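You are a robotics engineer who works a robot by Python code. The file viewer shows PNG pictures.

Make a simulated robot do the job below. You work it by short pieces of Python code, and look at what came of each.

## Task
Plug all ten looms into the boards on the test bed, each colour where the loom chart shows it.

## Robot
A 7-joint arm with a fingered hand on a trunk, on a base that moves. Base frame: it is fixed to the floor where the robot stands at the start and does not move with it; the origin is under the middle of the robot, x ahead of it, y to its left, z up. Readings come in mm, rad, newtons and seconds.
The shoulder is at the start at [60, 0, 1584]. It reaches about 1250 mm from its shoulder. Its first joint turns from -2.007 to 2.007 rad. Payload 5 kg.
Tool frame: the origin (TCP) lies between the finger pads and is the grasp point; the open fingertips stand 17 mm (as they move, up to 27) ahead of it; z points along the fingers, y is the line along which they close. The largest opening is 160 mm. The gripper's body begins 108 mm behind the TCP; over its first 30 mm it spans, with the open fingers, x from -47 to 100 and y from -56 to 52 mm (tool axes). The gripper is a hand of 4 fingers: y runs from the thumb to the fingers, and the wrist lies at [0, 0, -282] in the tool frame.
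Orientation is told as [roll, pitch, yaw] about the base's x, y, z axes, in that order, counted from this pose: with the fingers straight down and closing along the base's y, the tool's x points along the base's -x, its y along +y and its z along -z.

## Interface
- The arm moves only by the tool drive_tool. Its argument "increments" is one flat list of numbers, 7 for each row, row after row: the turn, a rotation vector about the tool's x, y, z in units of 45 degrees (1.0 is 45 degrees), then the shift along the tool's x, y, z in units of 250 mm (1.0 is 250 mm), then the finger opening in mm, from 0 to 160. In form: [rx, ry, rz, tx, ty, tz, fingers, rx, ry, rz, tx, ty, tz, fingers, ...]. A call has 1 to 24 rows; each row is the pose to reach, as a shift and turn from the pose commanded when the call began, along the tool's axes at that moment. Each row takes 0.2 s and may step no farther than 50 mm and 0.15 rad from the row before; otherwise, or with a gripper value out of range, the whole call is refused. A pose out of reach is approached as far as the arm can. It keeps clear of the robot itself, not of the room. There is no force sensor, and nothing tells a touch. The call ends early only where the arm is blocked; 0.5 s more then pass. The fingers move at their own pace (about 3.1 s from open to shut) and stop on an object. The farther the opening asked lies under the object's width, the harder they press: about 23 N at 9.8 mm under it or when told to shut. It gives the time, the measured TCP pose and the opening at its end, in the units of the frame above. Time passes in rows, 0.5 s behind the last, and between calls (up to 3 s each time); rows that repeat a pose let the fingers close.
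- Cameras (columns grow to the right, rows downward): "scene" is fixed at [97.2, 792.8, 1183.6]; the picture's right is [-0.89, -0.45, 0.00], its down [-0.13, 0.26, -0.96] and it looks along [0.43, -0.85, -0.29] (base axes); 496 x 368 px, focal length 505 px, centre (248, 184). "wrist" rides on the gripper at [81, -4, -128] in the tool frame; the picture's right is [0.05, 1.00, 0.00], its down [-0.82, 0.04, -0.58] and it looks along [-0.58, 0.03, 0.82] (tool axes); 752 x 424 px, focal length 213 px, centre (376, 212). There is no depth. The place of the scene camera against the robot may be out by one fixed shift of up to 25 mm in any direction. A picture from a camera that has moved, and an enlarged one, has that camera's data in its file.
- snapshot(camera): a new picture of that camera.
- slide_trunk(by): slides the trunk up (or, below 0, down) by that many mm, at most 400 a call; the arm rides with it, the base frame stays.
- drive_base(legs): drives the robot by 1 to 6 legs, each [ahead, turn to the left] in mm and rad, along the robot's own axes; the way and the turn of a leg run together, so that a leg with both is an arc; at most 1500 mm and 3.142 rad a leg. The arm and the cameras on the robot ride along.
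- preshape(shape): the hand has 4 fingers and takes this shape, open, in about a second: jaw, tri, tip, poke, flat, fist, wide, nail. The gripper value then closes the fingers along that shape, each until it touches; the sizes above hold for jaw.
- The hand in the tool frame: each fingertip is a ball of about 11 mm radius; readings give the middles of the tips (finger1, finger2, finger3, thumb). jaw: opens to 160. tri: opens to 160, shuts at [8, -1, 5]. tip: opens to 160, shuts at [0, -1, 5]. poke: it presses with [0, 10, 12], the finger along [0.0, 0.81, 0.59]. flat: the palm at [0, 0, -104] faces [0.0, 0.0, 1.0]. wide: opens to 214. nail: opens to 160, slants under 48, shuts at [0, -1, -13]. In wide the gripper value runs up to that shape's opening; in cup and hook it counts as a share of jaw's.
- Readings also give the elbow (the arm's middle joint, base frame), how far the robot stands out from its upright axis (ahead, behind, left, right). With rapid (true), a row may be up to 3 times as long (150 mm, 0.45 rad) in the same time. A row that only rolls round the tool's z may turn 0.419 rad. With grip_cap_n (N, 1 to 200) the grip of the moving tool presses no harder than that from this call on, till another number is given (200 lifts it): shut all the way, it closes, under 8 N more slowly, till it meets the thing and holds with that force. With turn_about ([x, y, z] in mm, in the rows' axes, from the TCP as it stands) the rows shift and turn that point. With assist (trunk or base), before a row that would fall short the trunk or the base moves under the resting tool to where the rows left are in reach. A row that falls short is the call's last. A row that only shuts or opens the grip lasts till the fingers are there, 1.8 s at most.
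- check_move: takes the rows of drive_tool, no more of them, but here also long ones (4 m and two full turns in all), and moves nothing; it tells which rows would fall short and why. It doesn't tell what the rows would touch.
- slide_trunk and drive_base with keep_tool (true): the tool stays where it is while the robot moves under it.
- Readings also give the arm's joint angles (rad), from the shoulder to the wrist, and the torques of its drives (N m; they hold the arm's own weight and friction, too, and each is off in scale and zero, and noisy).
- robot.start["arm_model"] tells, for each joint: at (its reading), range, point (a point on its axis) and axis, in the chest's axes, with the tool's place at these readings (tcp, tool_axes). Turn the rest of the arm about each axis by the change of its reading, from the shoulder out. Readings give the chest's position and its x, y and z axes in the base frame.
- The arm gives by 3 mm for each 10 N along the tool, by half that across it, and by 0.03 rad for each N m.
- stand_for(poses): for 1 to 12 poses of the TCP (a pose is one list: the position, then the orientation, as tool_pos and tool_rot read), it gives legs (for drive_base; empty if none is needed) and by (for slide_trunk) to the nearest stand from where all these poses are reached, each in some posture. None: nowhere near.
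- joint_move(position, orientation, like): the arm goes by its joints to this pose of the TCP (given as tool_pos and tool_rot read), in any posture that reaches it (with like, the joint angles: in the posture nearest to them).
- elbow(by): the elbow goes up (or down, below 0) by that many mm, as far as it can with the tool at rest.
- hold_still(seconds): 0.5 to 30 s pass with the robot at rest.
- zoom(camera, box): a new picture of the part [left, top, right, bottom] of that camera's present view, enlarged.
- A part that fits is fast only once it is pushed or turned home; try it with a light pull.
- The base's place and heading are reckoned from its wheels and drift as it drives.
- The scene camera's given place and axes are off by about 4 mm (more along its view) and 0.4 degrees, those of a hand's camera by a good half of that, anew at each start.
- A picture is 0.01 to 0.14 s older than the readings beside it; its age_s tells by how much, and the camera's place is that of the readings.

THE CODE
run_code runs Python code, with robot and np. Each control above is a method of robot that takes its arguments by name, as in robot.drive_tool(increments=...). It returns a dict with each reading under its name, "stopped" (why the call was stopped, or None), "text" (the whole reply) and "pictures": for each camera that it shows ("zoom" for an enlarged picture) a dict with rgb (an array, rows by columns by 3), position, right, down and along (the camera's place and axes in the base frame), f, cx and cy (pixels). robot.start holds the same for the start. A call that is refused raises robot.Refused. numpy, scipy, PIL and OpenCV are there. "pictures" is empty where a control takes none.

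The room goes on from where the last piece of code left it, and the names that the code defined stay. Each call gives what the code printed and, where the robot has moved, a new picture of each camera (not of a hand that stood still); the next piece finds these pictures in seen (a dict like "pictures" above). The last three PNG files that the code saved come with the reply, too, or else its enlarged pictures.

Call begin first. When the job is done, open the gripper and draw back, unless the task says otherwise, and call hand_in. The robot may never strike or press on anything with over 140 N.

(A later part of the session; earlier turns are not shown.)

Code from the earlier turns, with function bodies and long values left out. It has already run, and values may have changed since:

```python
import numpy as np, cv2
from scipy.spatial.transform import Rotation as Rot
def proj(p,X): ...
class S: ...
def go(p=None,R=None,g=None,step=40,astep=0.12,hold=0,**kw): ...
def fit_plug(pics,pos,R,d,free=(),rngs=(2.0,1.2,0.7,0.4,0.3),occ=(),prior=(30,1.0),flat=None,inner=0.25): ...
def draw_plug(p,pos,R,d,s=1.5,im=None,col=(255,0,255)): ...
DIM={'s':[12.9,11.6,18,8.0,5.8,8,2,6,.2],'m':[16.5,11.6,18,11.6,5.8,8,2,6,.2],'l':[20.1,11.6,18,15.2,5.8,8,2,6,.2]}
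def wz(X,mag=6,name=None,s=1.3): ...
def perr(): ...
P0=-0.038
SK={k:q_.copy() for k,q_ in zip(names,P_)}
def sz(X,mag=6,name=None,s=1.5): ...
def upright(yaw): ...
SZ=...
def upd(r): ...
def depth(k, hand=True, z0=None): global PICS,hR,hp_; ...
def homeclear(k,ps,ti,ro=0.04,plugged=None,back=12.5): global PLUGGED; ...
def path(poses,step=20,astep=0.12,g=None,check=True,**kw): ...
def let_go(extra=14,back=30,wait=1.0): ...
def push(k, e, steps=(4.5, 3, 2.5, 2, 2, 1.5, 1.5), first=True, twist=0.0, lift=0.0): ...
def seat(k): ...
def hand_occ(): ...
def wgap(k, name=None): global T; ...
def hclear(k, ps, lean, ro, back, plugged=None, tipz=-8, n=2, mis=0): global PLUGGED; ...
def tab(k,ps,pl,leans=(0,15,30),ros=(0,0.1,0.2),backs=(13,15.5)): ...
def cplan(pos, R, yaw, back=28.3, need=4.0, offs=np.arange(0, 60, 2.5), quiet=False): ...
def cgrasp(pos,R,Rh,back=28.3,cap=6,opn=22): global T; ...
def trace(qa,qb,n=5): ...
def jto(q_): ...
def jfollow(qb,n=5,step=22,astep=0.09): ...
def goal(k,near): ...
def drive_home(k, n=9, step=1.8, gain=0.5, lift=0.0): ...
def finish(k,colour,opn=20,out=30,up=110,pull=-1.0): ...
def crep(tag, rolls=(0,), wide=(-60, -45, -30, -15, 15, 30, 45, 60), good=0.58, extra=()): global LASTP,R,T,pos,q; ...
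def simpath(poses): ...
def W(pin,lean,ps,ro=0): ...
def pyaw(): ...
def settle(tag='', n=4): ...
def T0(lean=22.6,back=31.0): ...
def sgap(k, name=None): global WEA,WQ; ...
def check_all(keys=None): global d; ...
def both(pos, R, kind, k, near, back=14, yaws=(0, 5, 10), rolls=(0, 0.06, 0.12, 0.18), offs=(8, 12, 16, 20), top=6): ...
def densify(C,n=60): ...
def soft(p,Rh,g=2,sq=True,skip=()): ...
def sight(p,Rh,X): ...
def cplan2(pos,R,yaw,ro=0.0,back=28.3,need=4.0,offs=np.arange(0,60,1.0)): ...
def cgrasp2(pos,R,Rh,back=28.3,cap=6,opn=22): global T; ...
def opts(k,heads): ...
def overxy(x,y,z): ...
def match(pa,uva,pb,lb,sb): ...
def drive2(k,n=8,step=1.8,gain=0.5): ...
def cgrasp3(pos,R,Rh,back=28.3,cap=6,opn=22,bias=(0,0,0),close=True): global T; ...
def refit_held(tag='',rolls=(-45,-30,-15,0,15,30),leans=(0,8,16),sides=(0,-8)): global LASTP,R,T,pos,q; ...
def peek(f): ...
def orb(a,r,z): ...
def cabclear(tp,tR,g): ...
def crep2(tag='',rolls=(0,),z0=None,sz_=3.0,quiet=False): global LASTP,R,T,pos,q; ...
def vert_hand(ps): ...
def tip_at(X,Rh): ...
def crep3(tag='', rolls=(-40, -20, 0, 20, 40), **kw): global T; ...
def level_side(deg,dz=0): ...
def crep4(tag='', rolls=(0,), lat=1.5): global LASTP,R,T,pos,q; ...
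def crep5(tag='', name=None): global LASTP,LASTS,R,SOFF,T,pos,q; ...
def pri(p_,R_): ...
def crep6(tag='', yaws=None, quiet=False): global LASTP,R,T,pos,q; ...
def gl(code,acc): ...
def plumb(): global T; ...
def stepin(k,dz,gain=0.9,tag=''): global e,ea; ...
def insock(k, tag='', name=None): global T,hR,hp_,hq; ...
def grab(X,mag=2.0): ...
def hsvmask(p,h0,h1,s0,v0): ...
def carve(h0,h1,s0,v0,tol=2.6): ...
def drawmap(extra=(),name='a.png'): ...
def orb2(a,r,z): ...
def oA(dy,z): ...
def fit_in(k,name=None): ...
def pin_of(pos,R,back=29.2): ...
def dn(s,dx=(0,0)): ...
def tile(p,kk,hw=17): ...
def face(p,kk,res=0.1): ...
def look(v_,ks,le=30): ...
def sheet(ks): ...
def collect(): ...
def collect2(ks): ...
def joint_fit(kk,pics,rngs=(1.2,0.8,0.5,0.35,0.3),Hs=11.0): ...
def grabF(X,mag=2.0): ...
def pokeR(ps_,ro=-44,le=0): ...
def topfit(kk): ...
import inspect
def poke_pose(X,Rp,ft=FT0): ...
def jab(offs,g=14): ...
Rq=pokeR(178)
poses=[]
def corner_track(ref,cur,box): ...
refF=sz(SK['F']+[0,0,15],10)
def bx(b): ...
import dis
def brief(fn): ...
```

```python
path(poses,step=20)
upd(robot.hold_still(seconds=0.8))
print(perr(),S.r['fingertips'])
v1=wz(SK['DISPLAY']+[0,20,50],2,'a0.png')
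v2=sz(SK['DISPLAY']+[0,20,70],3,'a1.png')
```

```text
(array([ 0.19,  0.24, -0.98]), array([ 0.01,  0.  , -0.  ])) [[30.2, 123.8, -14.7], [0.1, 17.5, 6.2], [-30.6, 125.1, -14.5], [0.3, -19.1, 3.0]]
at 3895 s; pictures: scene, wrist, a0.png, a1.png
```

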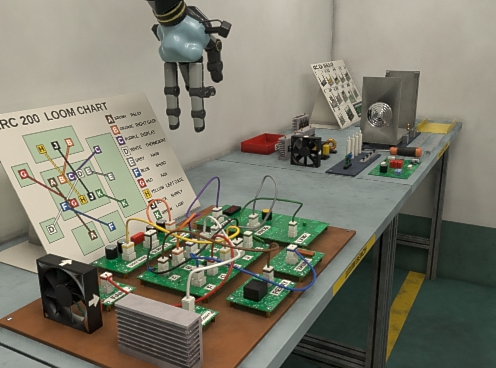

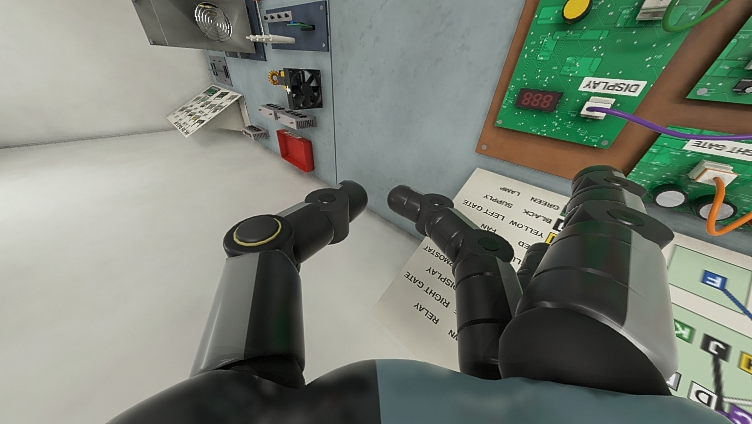

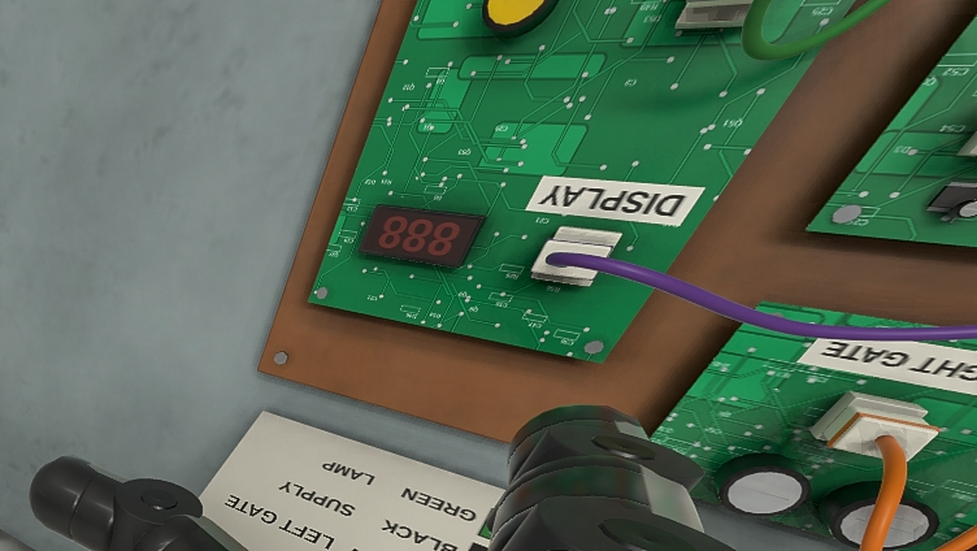

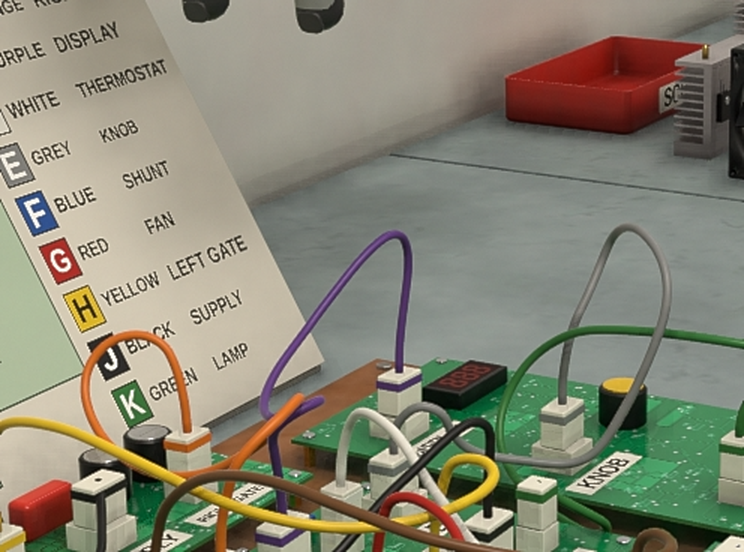

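```python
def ray_(p,uv):
    v=p['along']+p['right']*(uv[0]-p['cx'])/p['f']+p['down']*(uv[1]-p['cy'])/p['f']; return np.array(p['position'],float),v/np.linalg.norm(v)
wc=np.array([(553,259),(590,262),(630,270),(680,290),(740,313),(800,330),(880,333),(976,331)])/1.3
wcd=np.vstack([np.linspace(wc[i],wc[i+1],30) for i in range(len(wc)-1)])
for uv in [(400,368),(402,330),(406,290),(407,255),(394,235),(370,250),(340,285),(310,323),(280,368)]:
    o,v=ray_(v2,np.array(uv)/1.5)
    ts=np.arange(750,1100,0.5); X=o+ts[:,None]*v; q=proj(v1,X)
    dist=np.sqrt(((q[:,None]-wcd[None])**2).sum(2)).min(1); i=dist.argmin()
    print(uv,X[i].round(0),round(dist[i],1))
r=topfit('DISPLAY')
print(joint_fit('DISPLAY',[sz(SK['DISPLAY']+[0,0,5],6),wz(SK['DISPLAY']+[0,0,3],6,'a0.png')]))
```

```text
(400, 368) [594. -45. 832.] 0.4
(402, 330) [592. -45. 850.] 0.4
(406, 290) [591. -47. 869.] 0.4
(407, 255) [589. -47. 886.] 0.4
(394, 235) [588. -34. 899.] 0.5
(370, 250) [592. -19. 895.] 0.6
(340, 285) [598.  -3. 883.] 0.7
(310, 323) [603.  15. 870.] 0.6
(280, 368) [599.  45. 860.] 1.1
DISPLAY [ 1.28 -2.12  0.24] q 0.81
(np.float64(0.3303288542653703), array([ 2.3, -0.5,  0.8]), [0.84, 0.75])
at 3895 s; pictures: a0.png
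```

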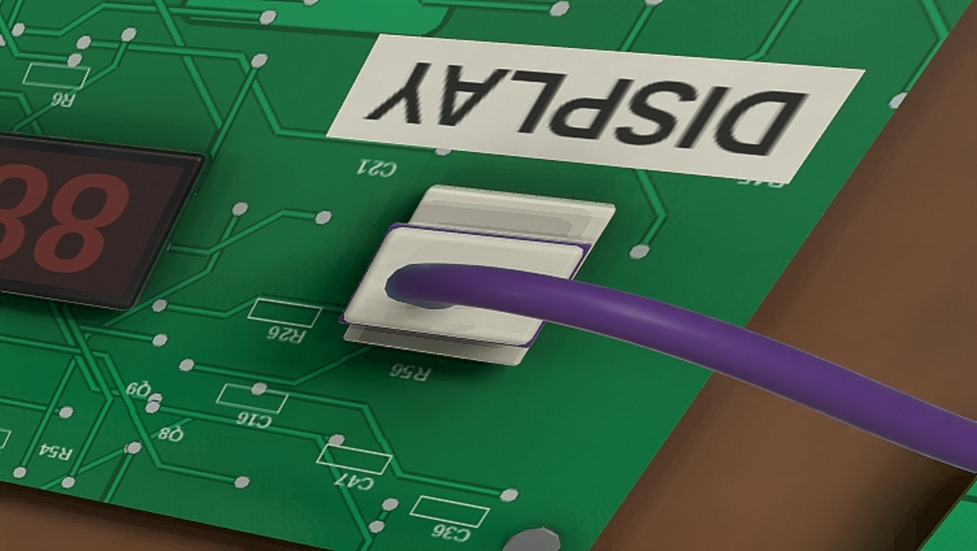

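```python
XD=SK['DISPLAY']+[1.0,-2.0+11.8,28.5]
go(poke_pose(XD+[25,6,80],Rq),Rq,step=15,skip=('DISPLAYplug',),contact=True,quiet=True)
go(poke_pose(XD+[25,6,12],Rq),Rq,step=8,skip=('DISPLAYplug',),contact=True,quiet=True)
upd(robot.hold_still(seconds=0.5))
print(perr())
sz(SK['DISPLAY']+[10,0,50],4,'a0.png'); wz(SK['DISPLAY']+[0,10,25],2,'a1.png')
try: r=topfit('DISPLAY')
except Exception as e: print(e)
```

```text
(array([ 0.36, -0.05, -0.6 ]), array([ 0.01,  0.  , -0.  ]))
DISPLAY [ 0.83 -1.94  0.08] q 0.58
at 3900 s; pictures: scene, wrist, a0.png, a1.png
```

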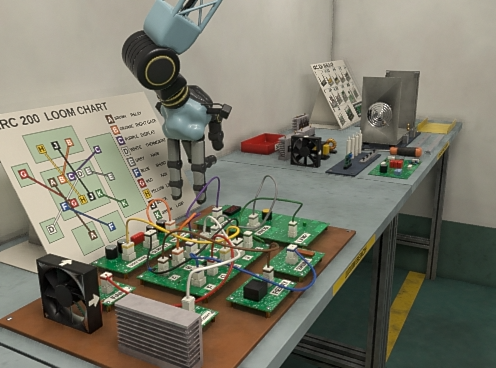

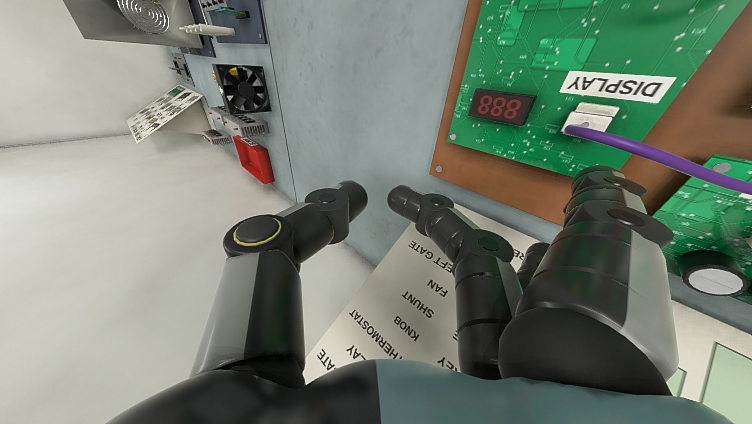

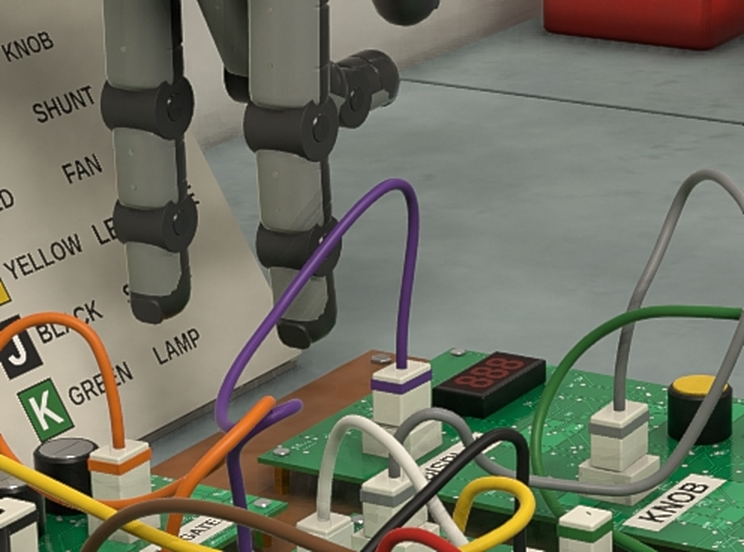

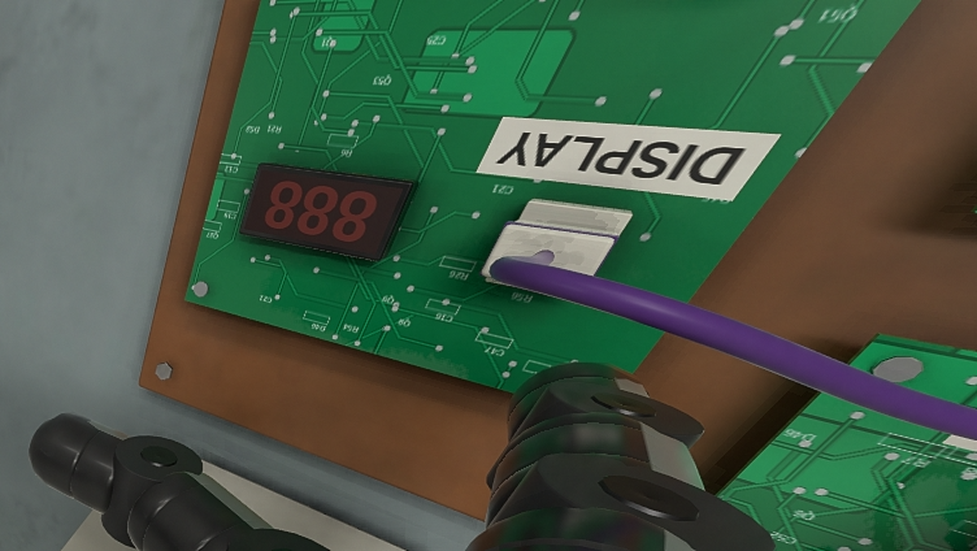

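```python
go(poke_pose(XD+[10,3,7],Rq),Rq,step=4,skip=('DISPLAYplug',),contact=True,quiet=True)
go(poke_pose(XD+[0,0,2.5],Rq),Rq,step=3,skip=('DISPLAYplug',),contact=True,quiet=True)
upd(robot.hold_still(seconds=1.0))
print(perr(),S.r['fingertips'][0])
sz(SK['DISPLAY']+[0,0,50],4,'a0.png'); wz(SK['DISPLAY']+[0,10,15],4,'a1.png');sz(SK['DISPLAY']+[0,0,15],10,'a2.png')
print(joint_fit('DISPLAY',[sz(SK['DISPLAY']+[0,0,5],6)]))
```

```text
(array([-0.27, -0.6 , -0.39]), array([ 0.01,  0.  , -0.  ])) [30.2, 123.8, -14.7]
(np.float64(0.1982738886735626), array([2.6, 0. , 0. ]), [0.74])
at 3903 s; pictures: scene, wrist, a0.png, a1.png, a2.png
```

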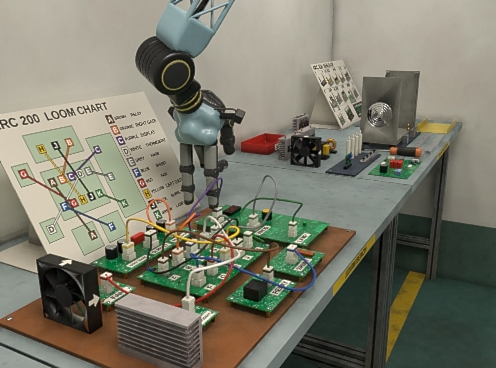

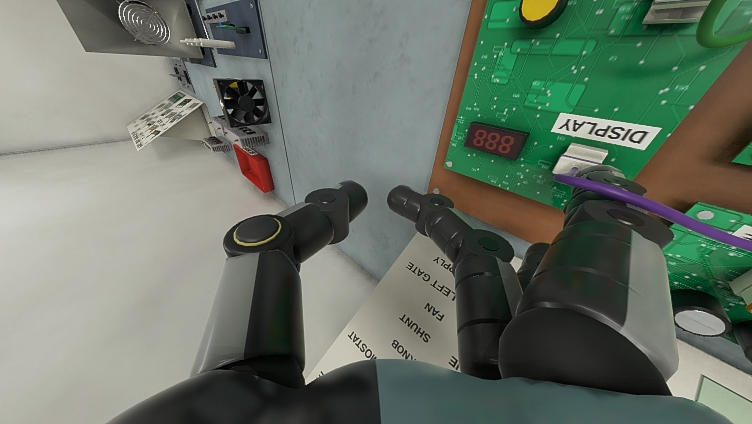

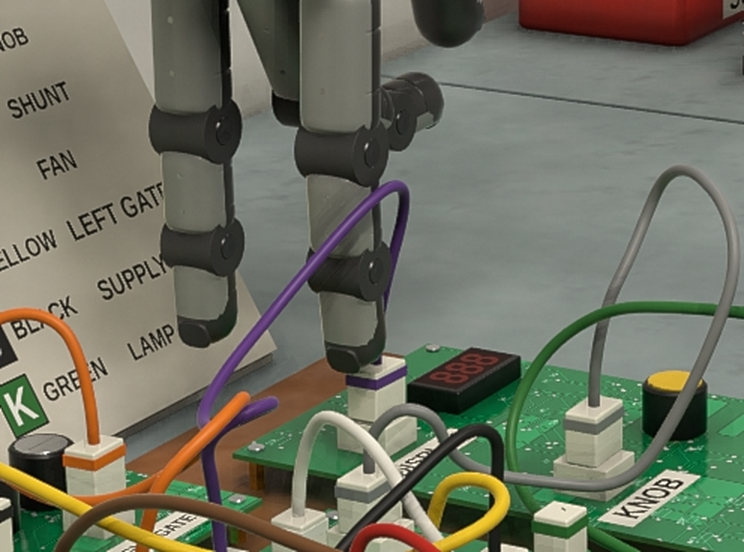

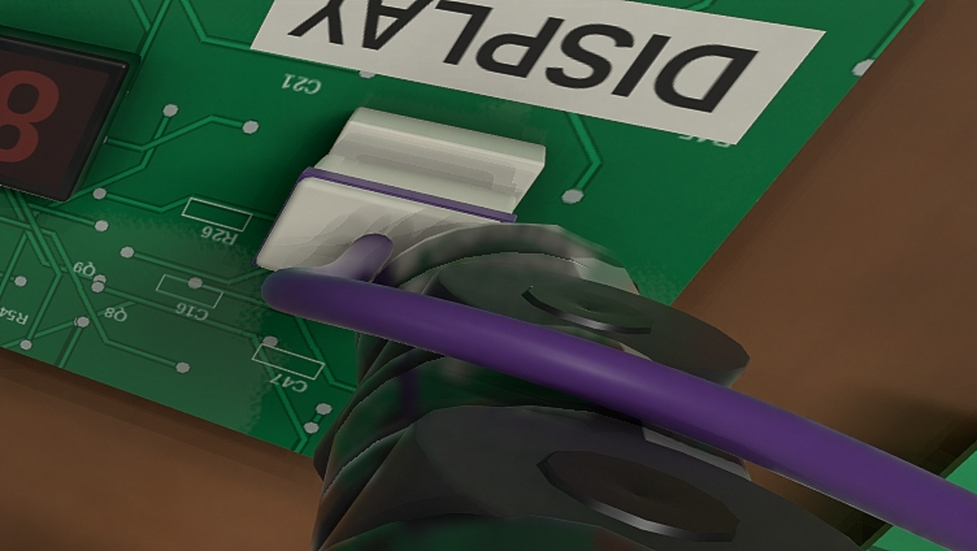

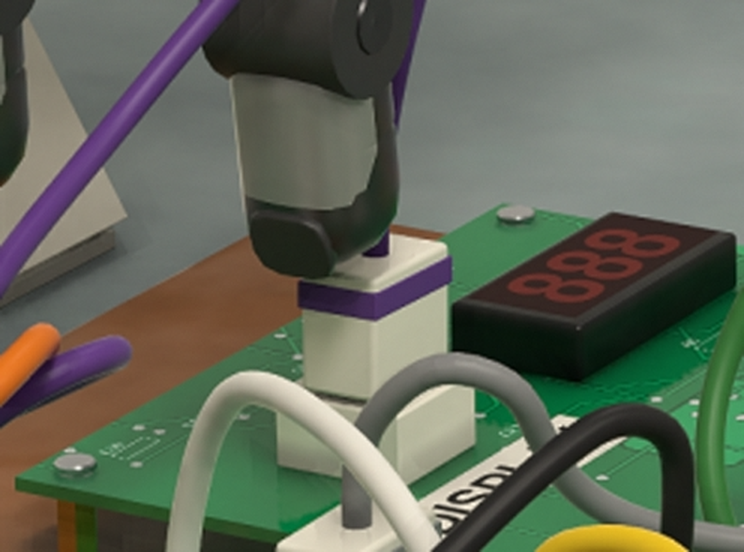

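```python
go(poke_pose(XD+[-1.1,0,2.5],Rq),Rq,step=3,skip=('DISPLAYplug',),contact=True,quiet=True)
refD=sz(SK['DISPLAY']+[0,0,15],10)
jab([[0,0,-2],[0,0,-4],[0,0,-5.5],[0,.3,-7],[0,.7,-8.5],[0,1,-9.5],[0,1.1,-9.5],[0,1.1,-9.5],[0,1.1,-5],[0,1,-1],[0,0,0]])
upd(robot.hold_still(seconds=1.0))
print(S.r['fingertips'][0])
c=sz(SK['DISPLAY']+[0,0,15],10,'a0.png')
print('band front',corner_track(refD,c,bx((298,282,400,330))),'band back',corner_track(refD,c,bx((405,235,460,300))))
print(joint_fit('DISPLAY',[sz(SK['DISPLAY']+[0,0,5],6)]))
```

```text
None [30.3, 124.8, -15.5] [-1.96  0.03 -1.4 ]
[29.5, 124.3, -13.9]
band front [0.43 0.62] band back [0.62 0.15]
(np.float64(0.18706601880650314), array([ 2.3, -0.4,  0. ]), [0.69])
at 3907 s; pictures: scene, wrist, a0.png
```

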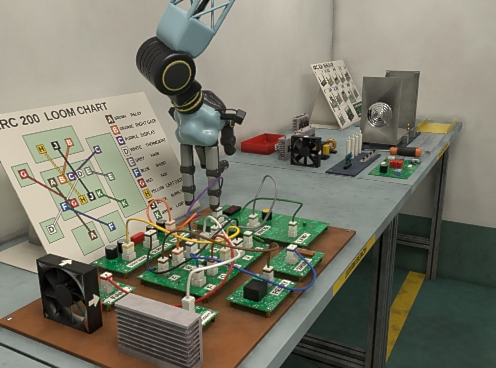

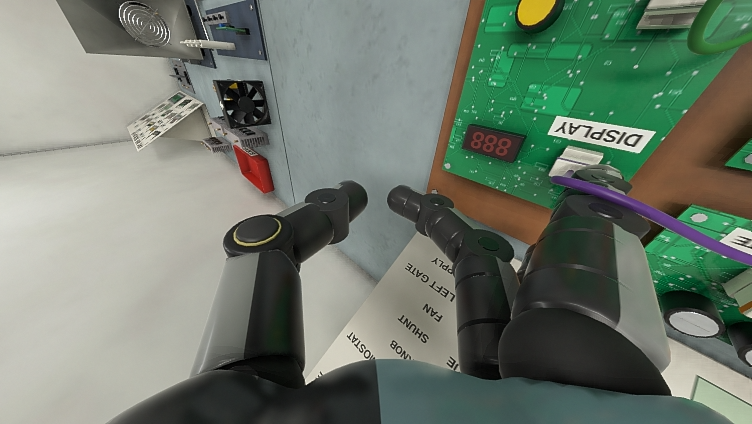

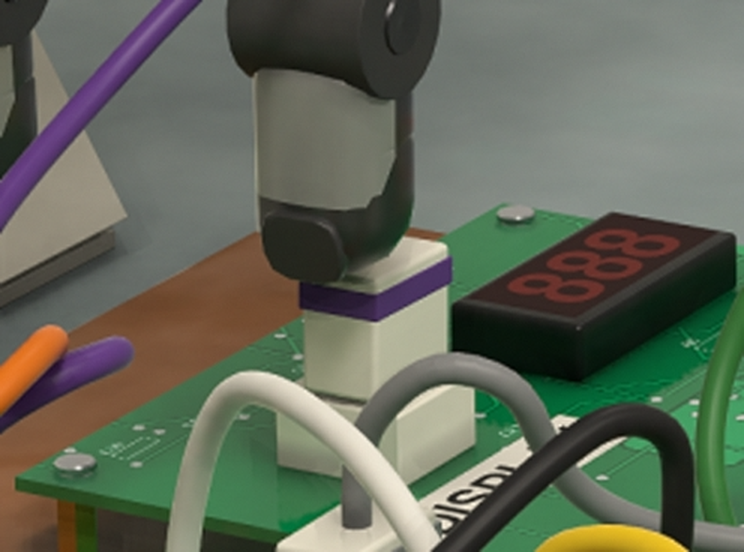

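```python
upd(robot.hold_still(seconds=1.0))
jab([[.6,0,-2],[.6,0,-4],[.6,0,-6],[.6,.4,-8],[.6,1.0,-10],[.6,1.6,-11.5],[.6,1.9,-11.5],[.6,2,-11.5],[.6,2,-6],[.6,1.5,-1],[0,0,0]])
upd(robot.hold_still(seconds=1.0))
print(S.r['fingertips'][0])
c=sz(SK['DISPLAY']+[0,0,15],10,'a0.png')
print('band front',corner_track(refD,c,bx((298,282,400,330))),'band back',corner_track(refD,c,bx((405,235,460,300))))
print(joint_fit('DISPLAY',[sz(SK['DISPLAY']+[0,0,5],6)]))
```

```text
None [30.0, 124.3, -15.0] [ 0.54  0.01 -0.09]
[30.0, 124.3, -15.0]
band front [0.19 1.11] band back [0.57 0.19]
(np.float64(0.1571148315951048), array([ 2.1, -0.4,  0.1]), [0.75])
at 3912 s; pictures: scene, wrist, a0.png
```

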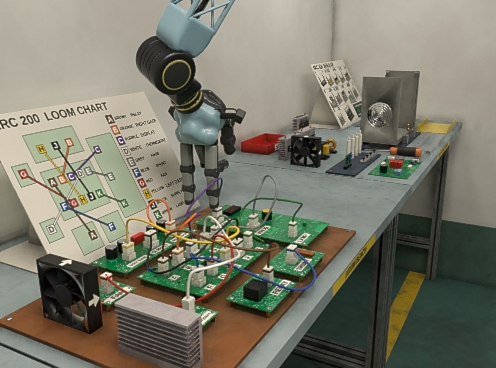

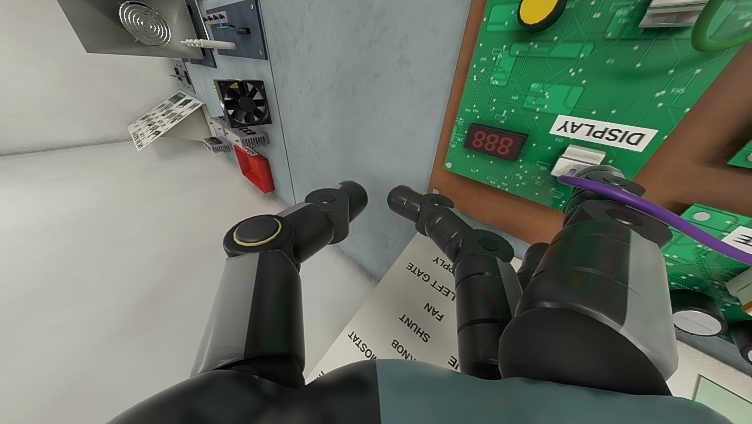

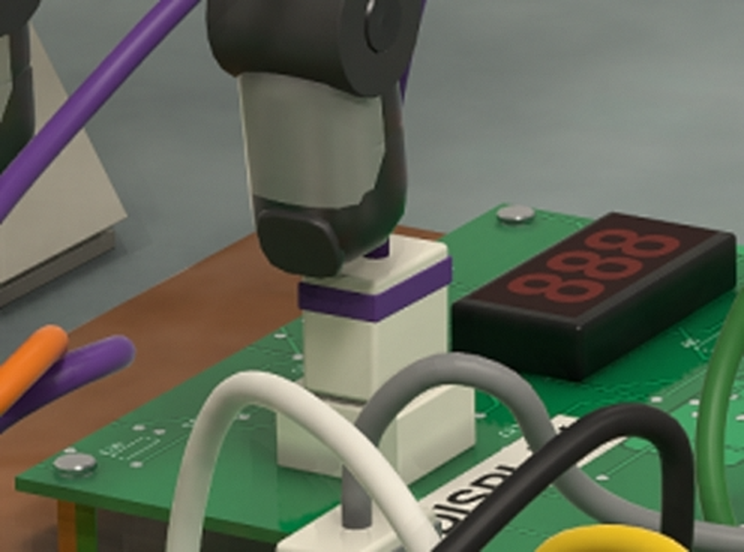

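```python
G0=perr()[0]; tq0=np.array(S.r['joint torques'])
base=XD+[-0.5,0,0]
for n,off in enumerate(([0,0,-3],[0,0.7,-6],[0,1.5,-9])):
    go(poke_pose(base+off,Rq),Rq,step=2,skip=('DISPLAYplug',),contact=True,quiet=True)
    c=sz(SK['DISPLAY']+[0,0,15],10,'a%d.png'%n)
    print(off,(perr()[0]-G0).round(1),S.r['fingertips'][0],(np.array(S.r['joint torques'])-tq0).round(1),corner_track(refD,c,bx((298,300,400,340))),corner_track(refD,c,bx((415,235,460,300))))
go(poke_pose(base+[0,1.5,2.5],Rq),Rq,step=4,skip=('DISPLAYplug',),contact=True,quiet=True)
c=sz(SK['DISPLAY']+[0,0,15],10)
print('off',S.r['fingertips'][0],corner_track(refD,c,bx((298,282,400,330))),corner_track(refD,c,bx((405,235,460,300))))
```

```text
[0, 0, -3] [-2.   0.2 -0.2] [30.0, 124.3, -15.0] [ 0.4  1.6 -0.2  0.5  0.1 -0.3  0. ] [-1.09  3.  ] [-0.29  0.2 ]
[0, 0.7, -6] [0.  1.2 1.7] [29.6, 122.8, -12.7] [ 0.8  3.9 -0.8  0.5 -0.1 -0.3  0. ] [-3.39  4.99] [-1.98  0.34]
[0, 1.5, -9] [0.1 0.1 3.6] [30.3, 122.0, -12.7] [-1.2  7.3  0.6  2.5  0.4 -1.2  0.1] [-2.61  5.85] [-1.55  1.95]
off [29.8, 122.5, -12.8] [-1.46  5.08] [-0.59  2.12]
at 3916 s; pictures: scene, wrist, a0.png, a1.png, a2.png
```

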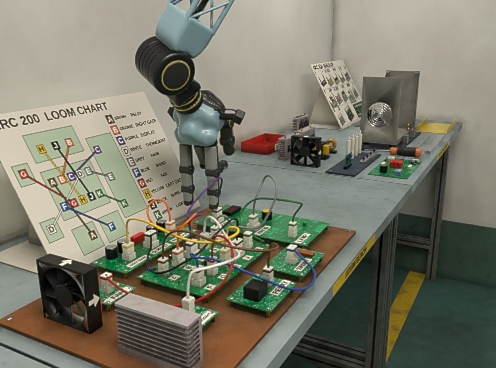

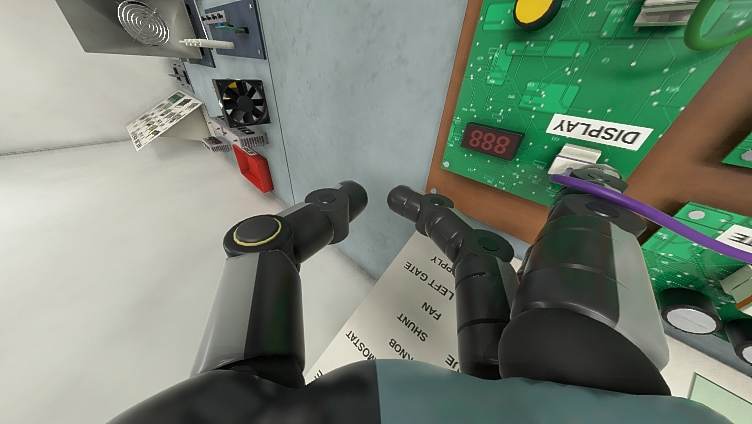

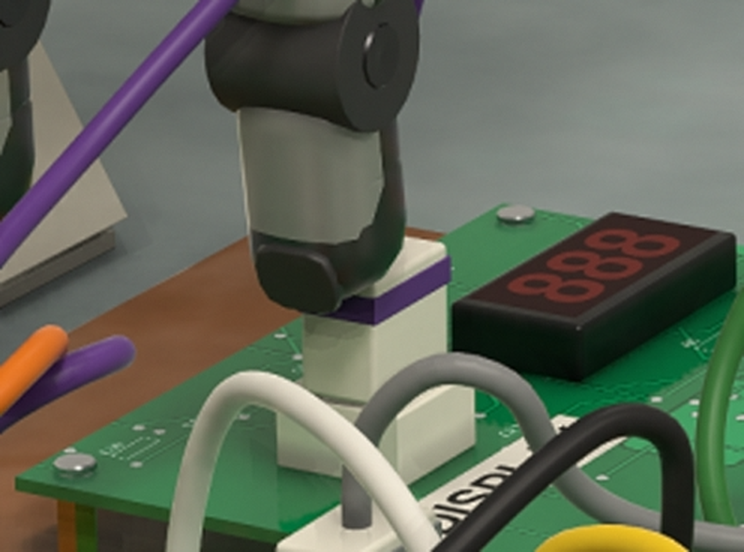

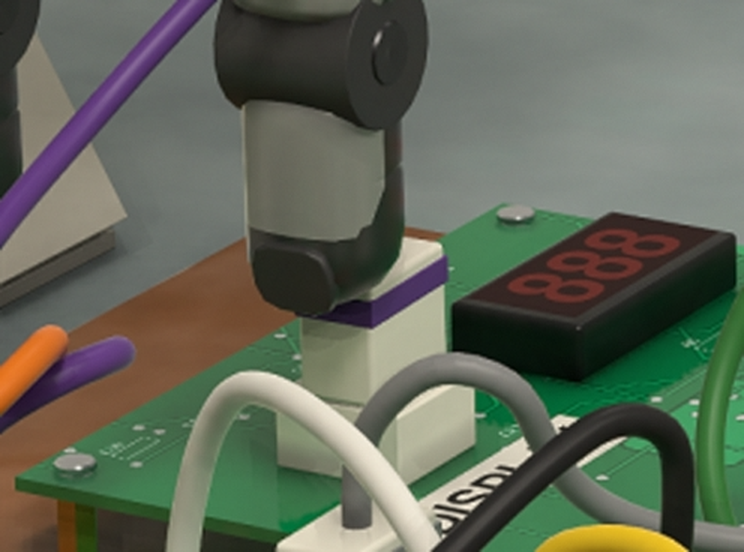

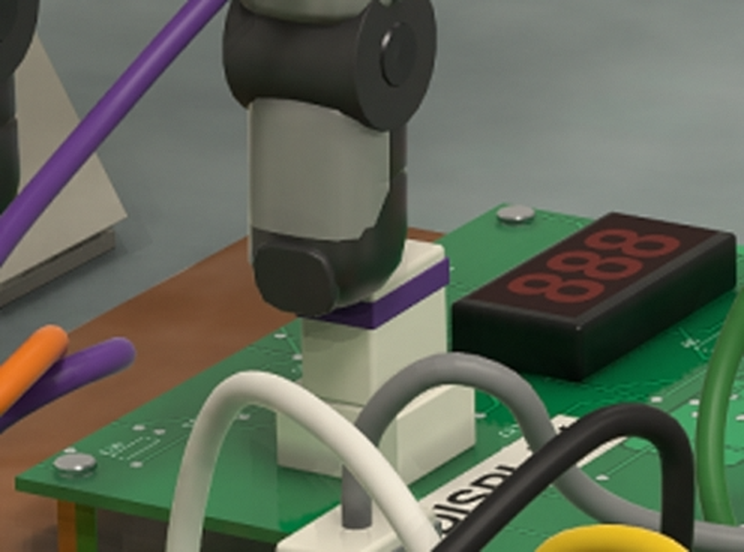

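```python
upd(robot.hold_still(seconds=2.0)); print(S.r['fingertips'][0])
c=sz(SK['DISPLAY']+[0,0,15],10)
print('rest',corner_track(refD,c,bx((298,282,400,330))),corner_track(refD,c,bx((405,235,460,300))),joint_fit('DISPLAY',[sz(SK['DISPLAY']+[0,0,5],6)]))
G0=perr()[0]; tq0=np.array(S.r['joint torques'])
for n,off in enumerate(([0,0.5,-4],[0,1.2,-8],[0,1.8,-10.5])):
    go(poke_pose(base+off,Rq),Rq,step=2,skip=('DISPLAYplug',),contact=True,quiet=True)
    c=sz(SK['DISPLAY']+[0,0,15],10,'a0.png')
    print(off,(perr()[0]-G0).round(1),S.r['fingertips'][0],(np.array(S.r['joint torques'])-tq0).round(1),corner_track(refD,c,bx((298,300,400,340))),corner_track(refD,c,bx((415,235,460,300))))
go(poke_pose(base+[0,1.8,3],Rq),Rq,step=4,skip=('DISPLAYplug',),contact=True,quiet=True)
c=sz(SK['DISPLAY']+[0,0,15],10,'a1.png')
print('off',S.r['fingertips'][0],corner_track(refD,c,bx((298,282,400,330))),corner_track(refD,c,bx((405,235,460,300))),joint_fit('DISPLAY',[sz(SK['DISPLAY']+[0,0,5],6)]))
```

```text
[29.6, 124.2, -14.1]
rest [-1.44  4.88] [-0.64  2.05] (np.float64(-0.222258655134862), array([ 0.3, -0.5,  0.4]), [0.72])
[0, 0.5, -4] [-0.1 -0.2  1.2] [29.6, 124.2, -14.1] [ 0.4  2.4 -0.4  2.2  0.3 -0.3 -0.1] [-1.72  5.29] [-1.05  1.91]
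[0, 1.2, -8] [ 0.5 -1.1  2.5] [29.6, 124.2, -14.1] [-0.8  6.   1.   3.4  0.7 -1.2  0.1] [-3.05  6.64] [-1.3   1.88]
[0, 1.8, -10.5] [ 0.7 -0.6  0.4] [30.4, 127.0, -17.0] [ 1.8 -0.8 -1.9 -0.1 -0.4  0.5  0. ] [16.58 -5.22] [-0.45  1.11]
off [30.5, 121.3, -11.5] [ 3.03 -2.86] [ 1.65 -0.5 ] (np.float64(0.447676677582104), array([ 4.4, -0.7, -0. ]), [0.75])
at 3922 s; pictures: scene, wrist, a0.png, a1.png
```

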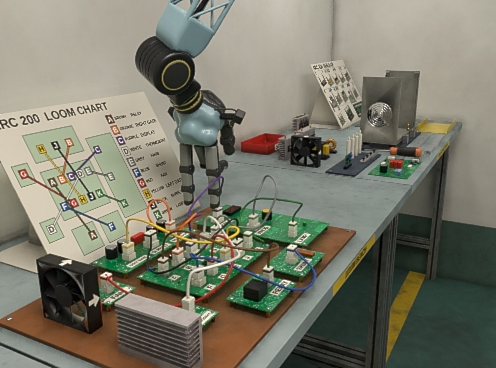

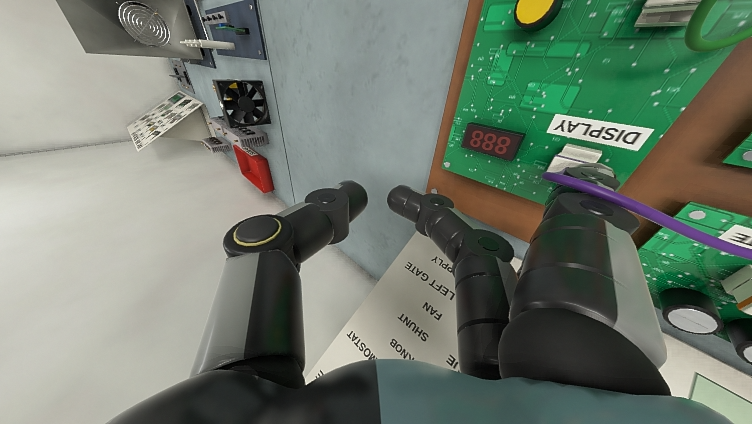

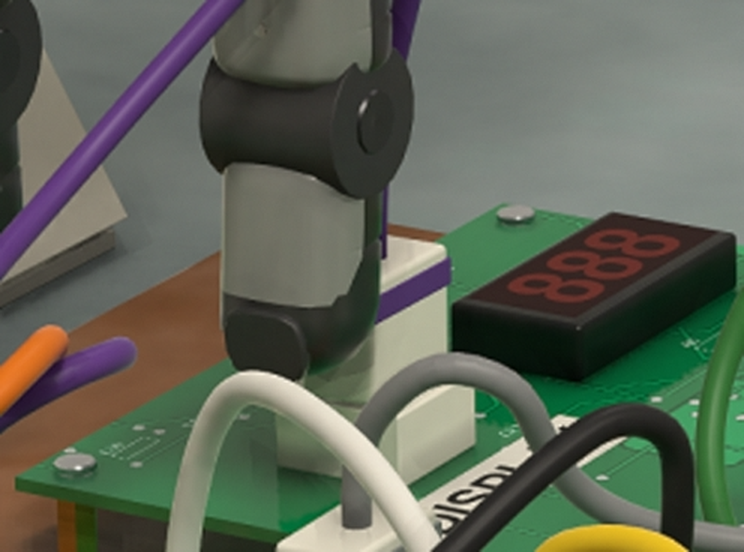

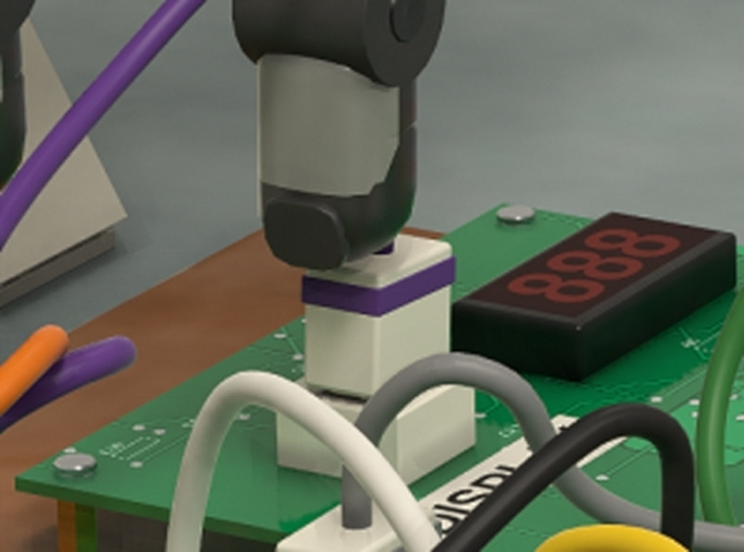

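```python
upd(robot.hold_still(seconds=3.0)); print(S.r['fingertips'][0])
go(poke_pose(base+[0,-0.8,2.5],Rq),Rq,step=2,skip=('DISPLAYplug',),contact=True,quiet=True)
G0=perr()[0]; tq0=np.array(S.r['joint torques'])
slip=False
for n,off in enumerate(([0,-0.8,-3],[0,0,-6],[0,0.7,-9])):
    go(poke_pose(base+off,Rq),Rq,step=2,skip=('DISPLAYplug',),contact=True,quiet=True)
    c=sz(SK['DISPLAY']+[0,0,15],10,'a0.png')
    dq=np.array(S.r['joint torques'])-tq0
    print(off,(perr()[0]-G0).round(1),S.r['fingertips'][0],dq.round(1),corner_track(refD,c,bx((298,300,400,340))),corner_track(refD,c,bx((415,235,460,300))))
    if S.r['fingertips'][0][1]>125.8: slip=True; break
if not slip:
    go(poke_pose(base+[0,0.9,3],Rq),Rq,step=4,skip=('DISPLAYplug',),contact=True,quiet=True)
    c=sz(SK['DISPLAY']+[0,0,15],10,'a1.png')
    print('off',S.r['fingertips'][0],corner_track(refD,c,bx((298,282,400,330))),corner_track(refD,c,bx((405,235,460,300))),joint_fit('DISPLAY',[sz(SK['DISPLAY']+[0,0,5],6)]))
```

```text
[30.0, 122.7, -14.0]
[0, -0.8, -3] [-0.4  1.3  1.8] [29.8, 121.8, -12.4] [ 0.6  3.4 -1.1  0.8  0.2 -0.2  0. ] [ 2.69 -3.73] [ 2.19 -0.81]
[0, 0, -6] [ 0.6  1.7 -0.7] [29.3, 128.6, -19.0] [-0.7  0.4 -0.5 -0.2  0.   0.3 -0.1] [ 8.1  -5.82] [ 2.85 -0.82]
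at 3929 s; pictures: scene, wrist, a0.png
```

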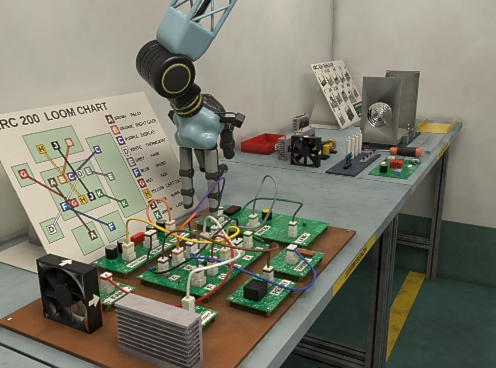

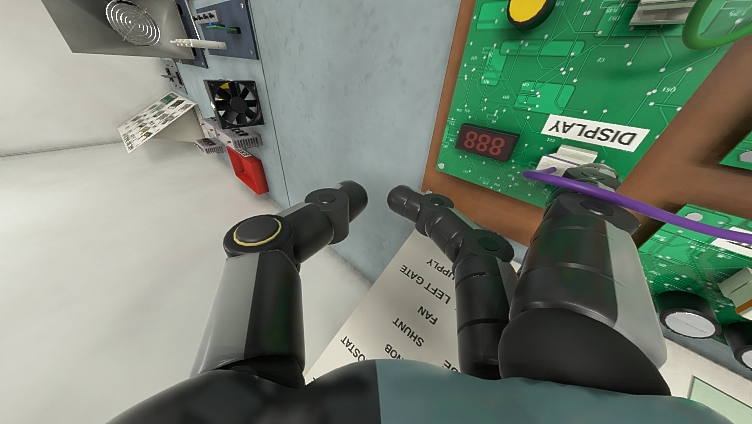

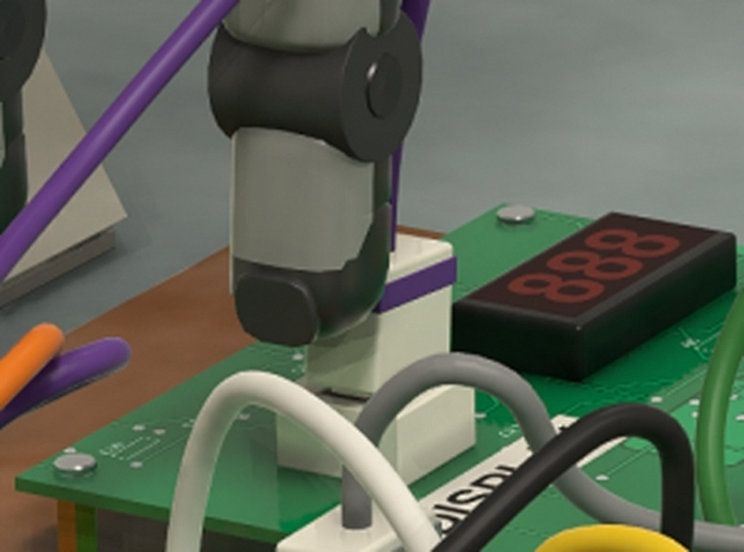

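```python
go(poke_pose(base+[0,14,-6],Rq),Rq,step=4,skip=('DISPLAYplug',),contact=True,quiet=True)
go(poke_pose(base+[0,14,7],Rq),Rq,step=4,skip=('DISPLAYplug',),contact=True,quiet=True)
upd(robot.hold_still(seconds=3.0)); print(S.r['fingertips'][0],perr())
c=sz(SK['DISPLAY']+[0,0,15],10,'a0.png')
print(corner_track(refD,c,bx((298,282,400,330))),corner_track(refD,c,bx((405,235,460,300))))
print(joint_fit('DISPLAY',[sz(SK['DISPLAY']+[0,0,5],6),wz(SK['DISPLAY']+[0,0,3],6,'a1.png')]))
r=topfit('DISPLAY')
```

```text
[30.6, 121.5, -11.8] (array([-1.33,  0.02, -0.82]), array([ 0.,  0., -0.]))
Traceback (most recent call last):
  File "code740", line 5, in <module>
    print(corner_track(refD,c,bx((298,282,400,330))),corner_track(refD,c,bx((405,235,460,300))))
          ~~~~~~~~~~~~^^^^^^^^^^^^^^^^^^^^^^^^^^^^^^
  File "code728", line 7, in corner_track
    return np.round([ix-20+sub(m[iy,ix-1],m[iy,ix],m[iy,ix+1]),iy-20+sub(m[iy-1,ix],m[iy,ix],m[iy+1,ix])],2)
                                                   ~^^^^^^^^^
IndexError: index 41 is out of bounds for axis 1 with size 41
at 3935 s; pictures: scene, wrist, a0.png
```

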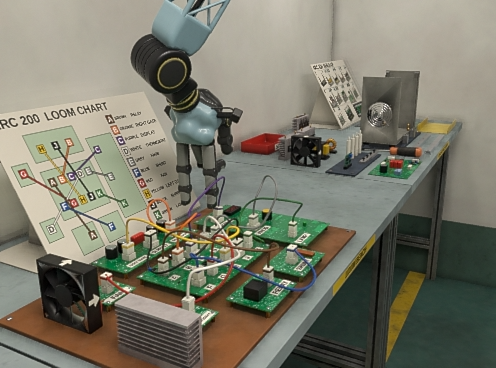

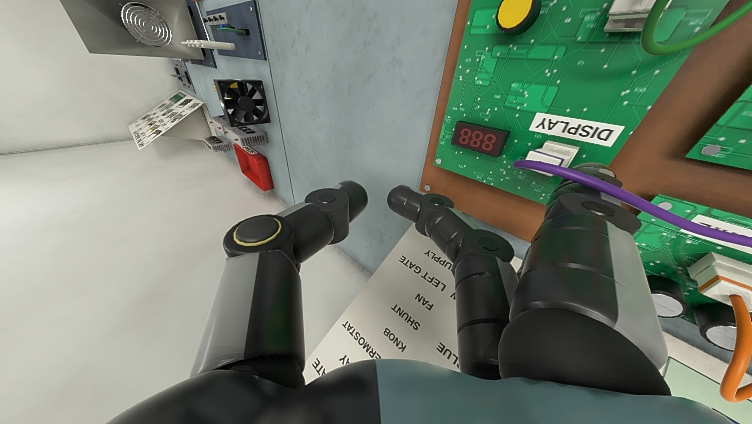

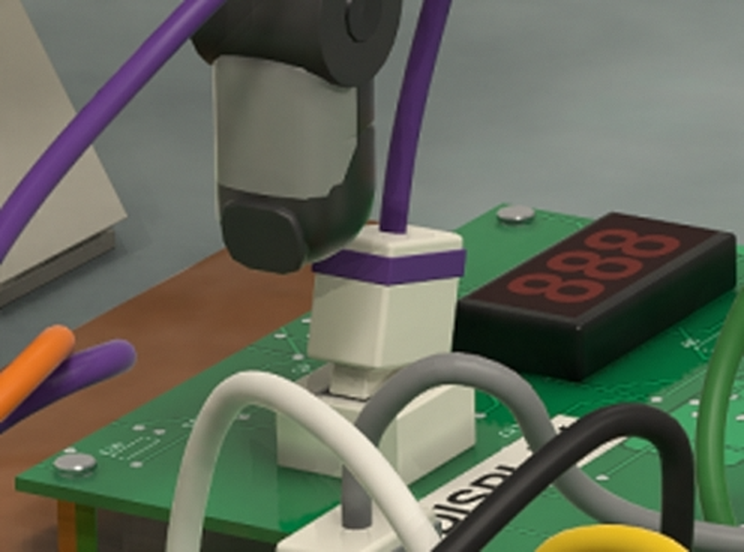

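```python
def ctrack(ref,cur,box,m=20):
    try: return corner_track(ref,cur,box)
    except IndexError: return 'out'
ref2=sz(SK['DISPLAY']+[0,0,15],10)
for i in range(4):
    upd(robot.hold_still(seconds=1.5)); c=sz(SK['DISPLAY']+[0,0,15],10,'a0.png')
    print(S.r['fingertips'][0],ctrack(ref2,c,bx((380,235,468,300))))
w=wz(SK['DISPLAY']+[0,0,10],6,'a1.png')
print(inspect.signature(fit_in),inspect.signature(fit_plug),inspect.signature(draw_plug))
dd=np.array(DIM[SZ['DISPLAY']],float); Rt=Rot.from_rotvec([np.radians(11.5),0,0]).as_matrix()@upright(P0)
P_=SK['DISPLAY']+[1,-2.5,2]
r=fit_plug([w],P_,Rt,dd,rngs=(2,1.5,1,0.6,0.4,0.3),occ=hand_occ(),prior=(3,0.1),flat=lambda p_,R_:np.array([(p_[2]-SK['DISPLAY'][2]-2)/0.5]),zmin=SK['DISPLAY'][2]+1)
print(r[0]-SK['DISPLAY'],r[1].round(2),r[3])
top=r[0]-18*r[1][:,2]; print('top',top-SK['DISPLAY'])
draw_plug(w,r[0],r[1],dd,'a2.png') if False else None
```

```text
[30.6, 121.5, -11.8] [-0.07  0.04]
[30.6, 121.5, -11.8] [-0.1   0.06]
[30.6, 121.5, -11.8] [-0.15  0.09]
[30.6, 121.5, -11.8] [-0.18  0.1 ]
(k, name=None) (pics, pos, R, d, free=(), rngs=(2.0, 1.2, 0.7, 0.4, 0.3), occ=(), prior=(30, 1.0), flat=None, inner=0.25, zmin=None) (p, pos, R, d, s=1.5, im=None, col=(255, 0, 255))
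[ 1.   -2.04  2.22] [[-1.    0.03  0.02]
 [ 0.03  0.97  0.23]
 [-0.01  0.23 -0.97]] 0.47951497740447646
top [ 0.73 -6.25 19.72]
at 3941 s; pictures: scene, wrist, a0.png, a1.png
```

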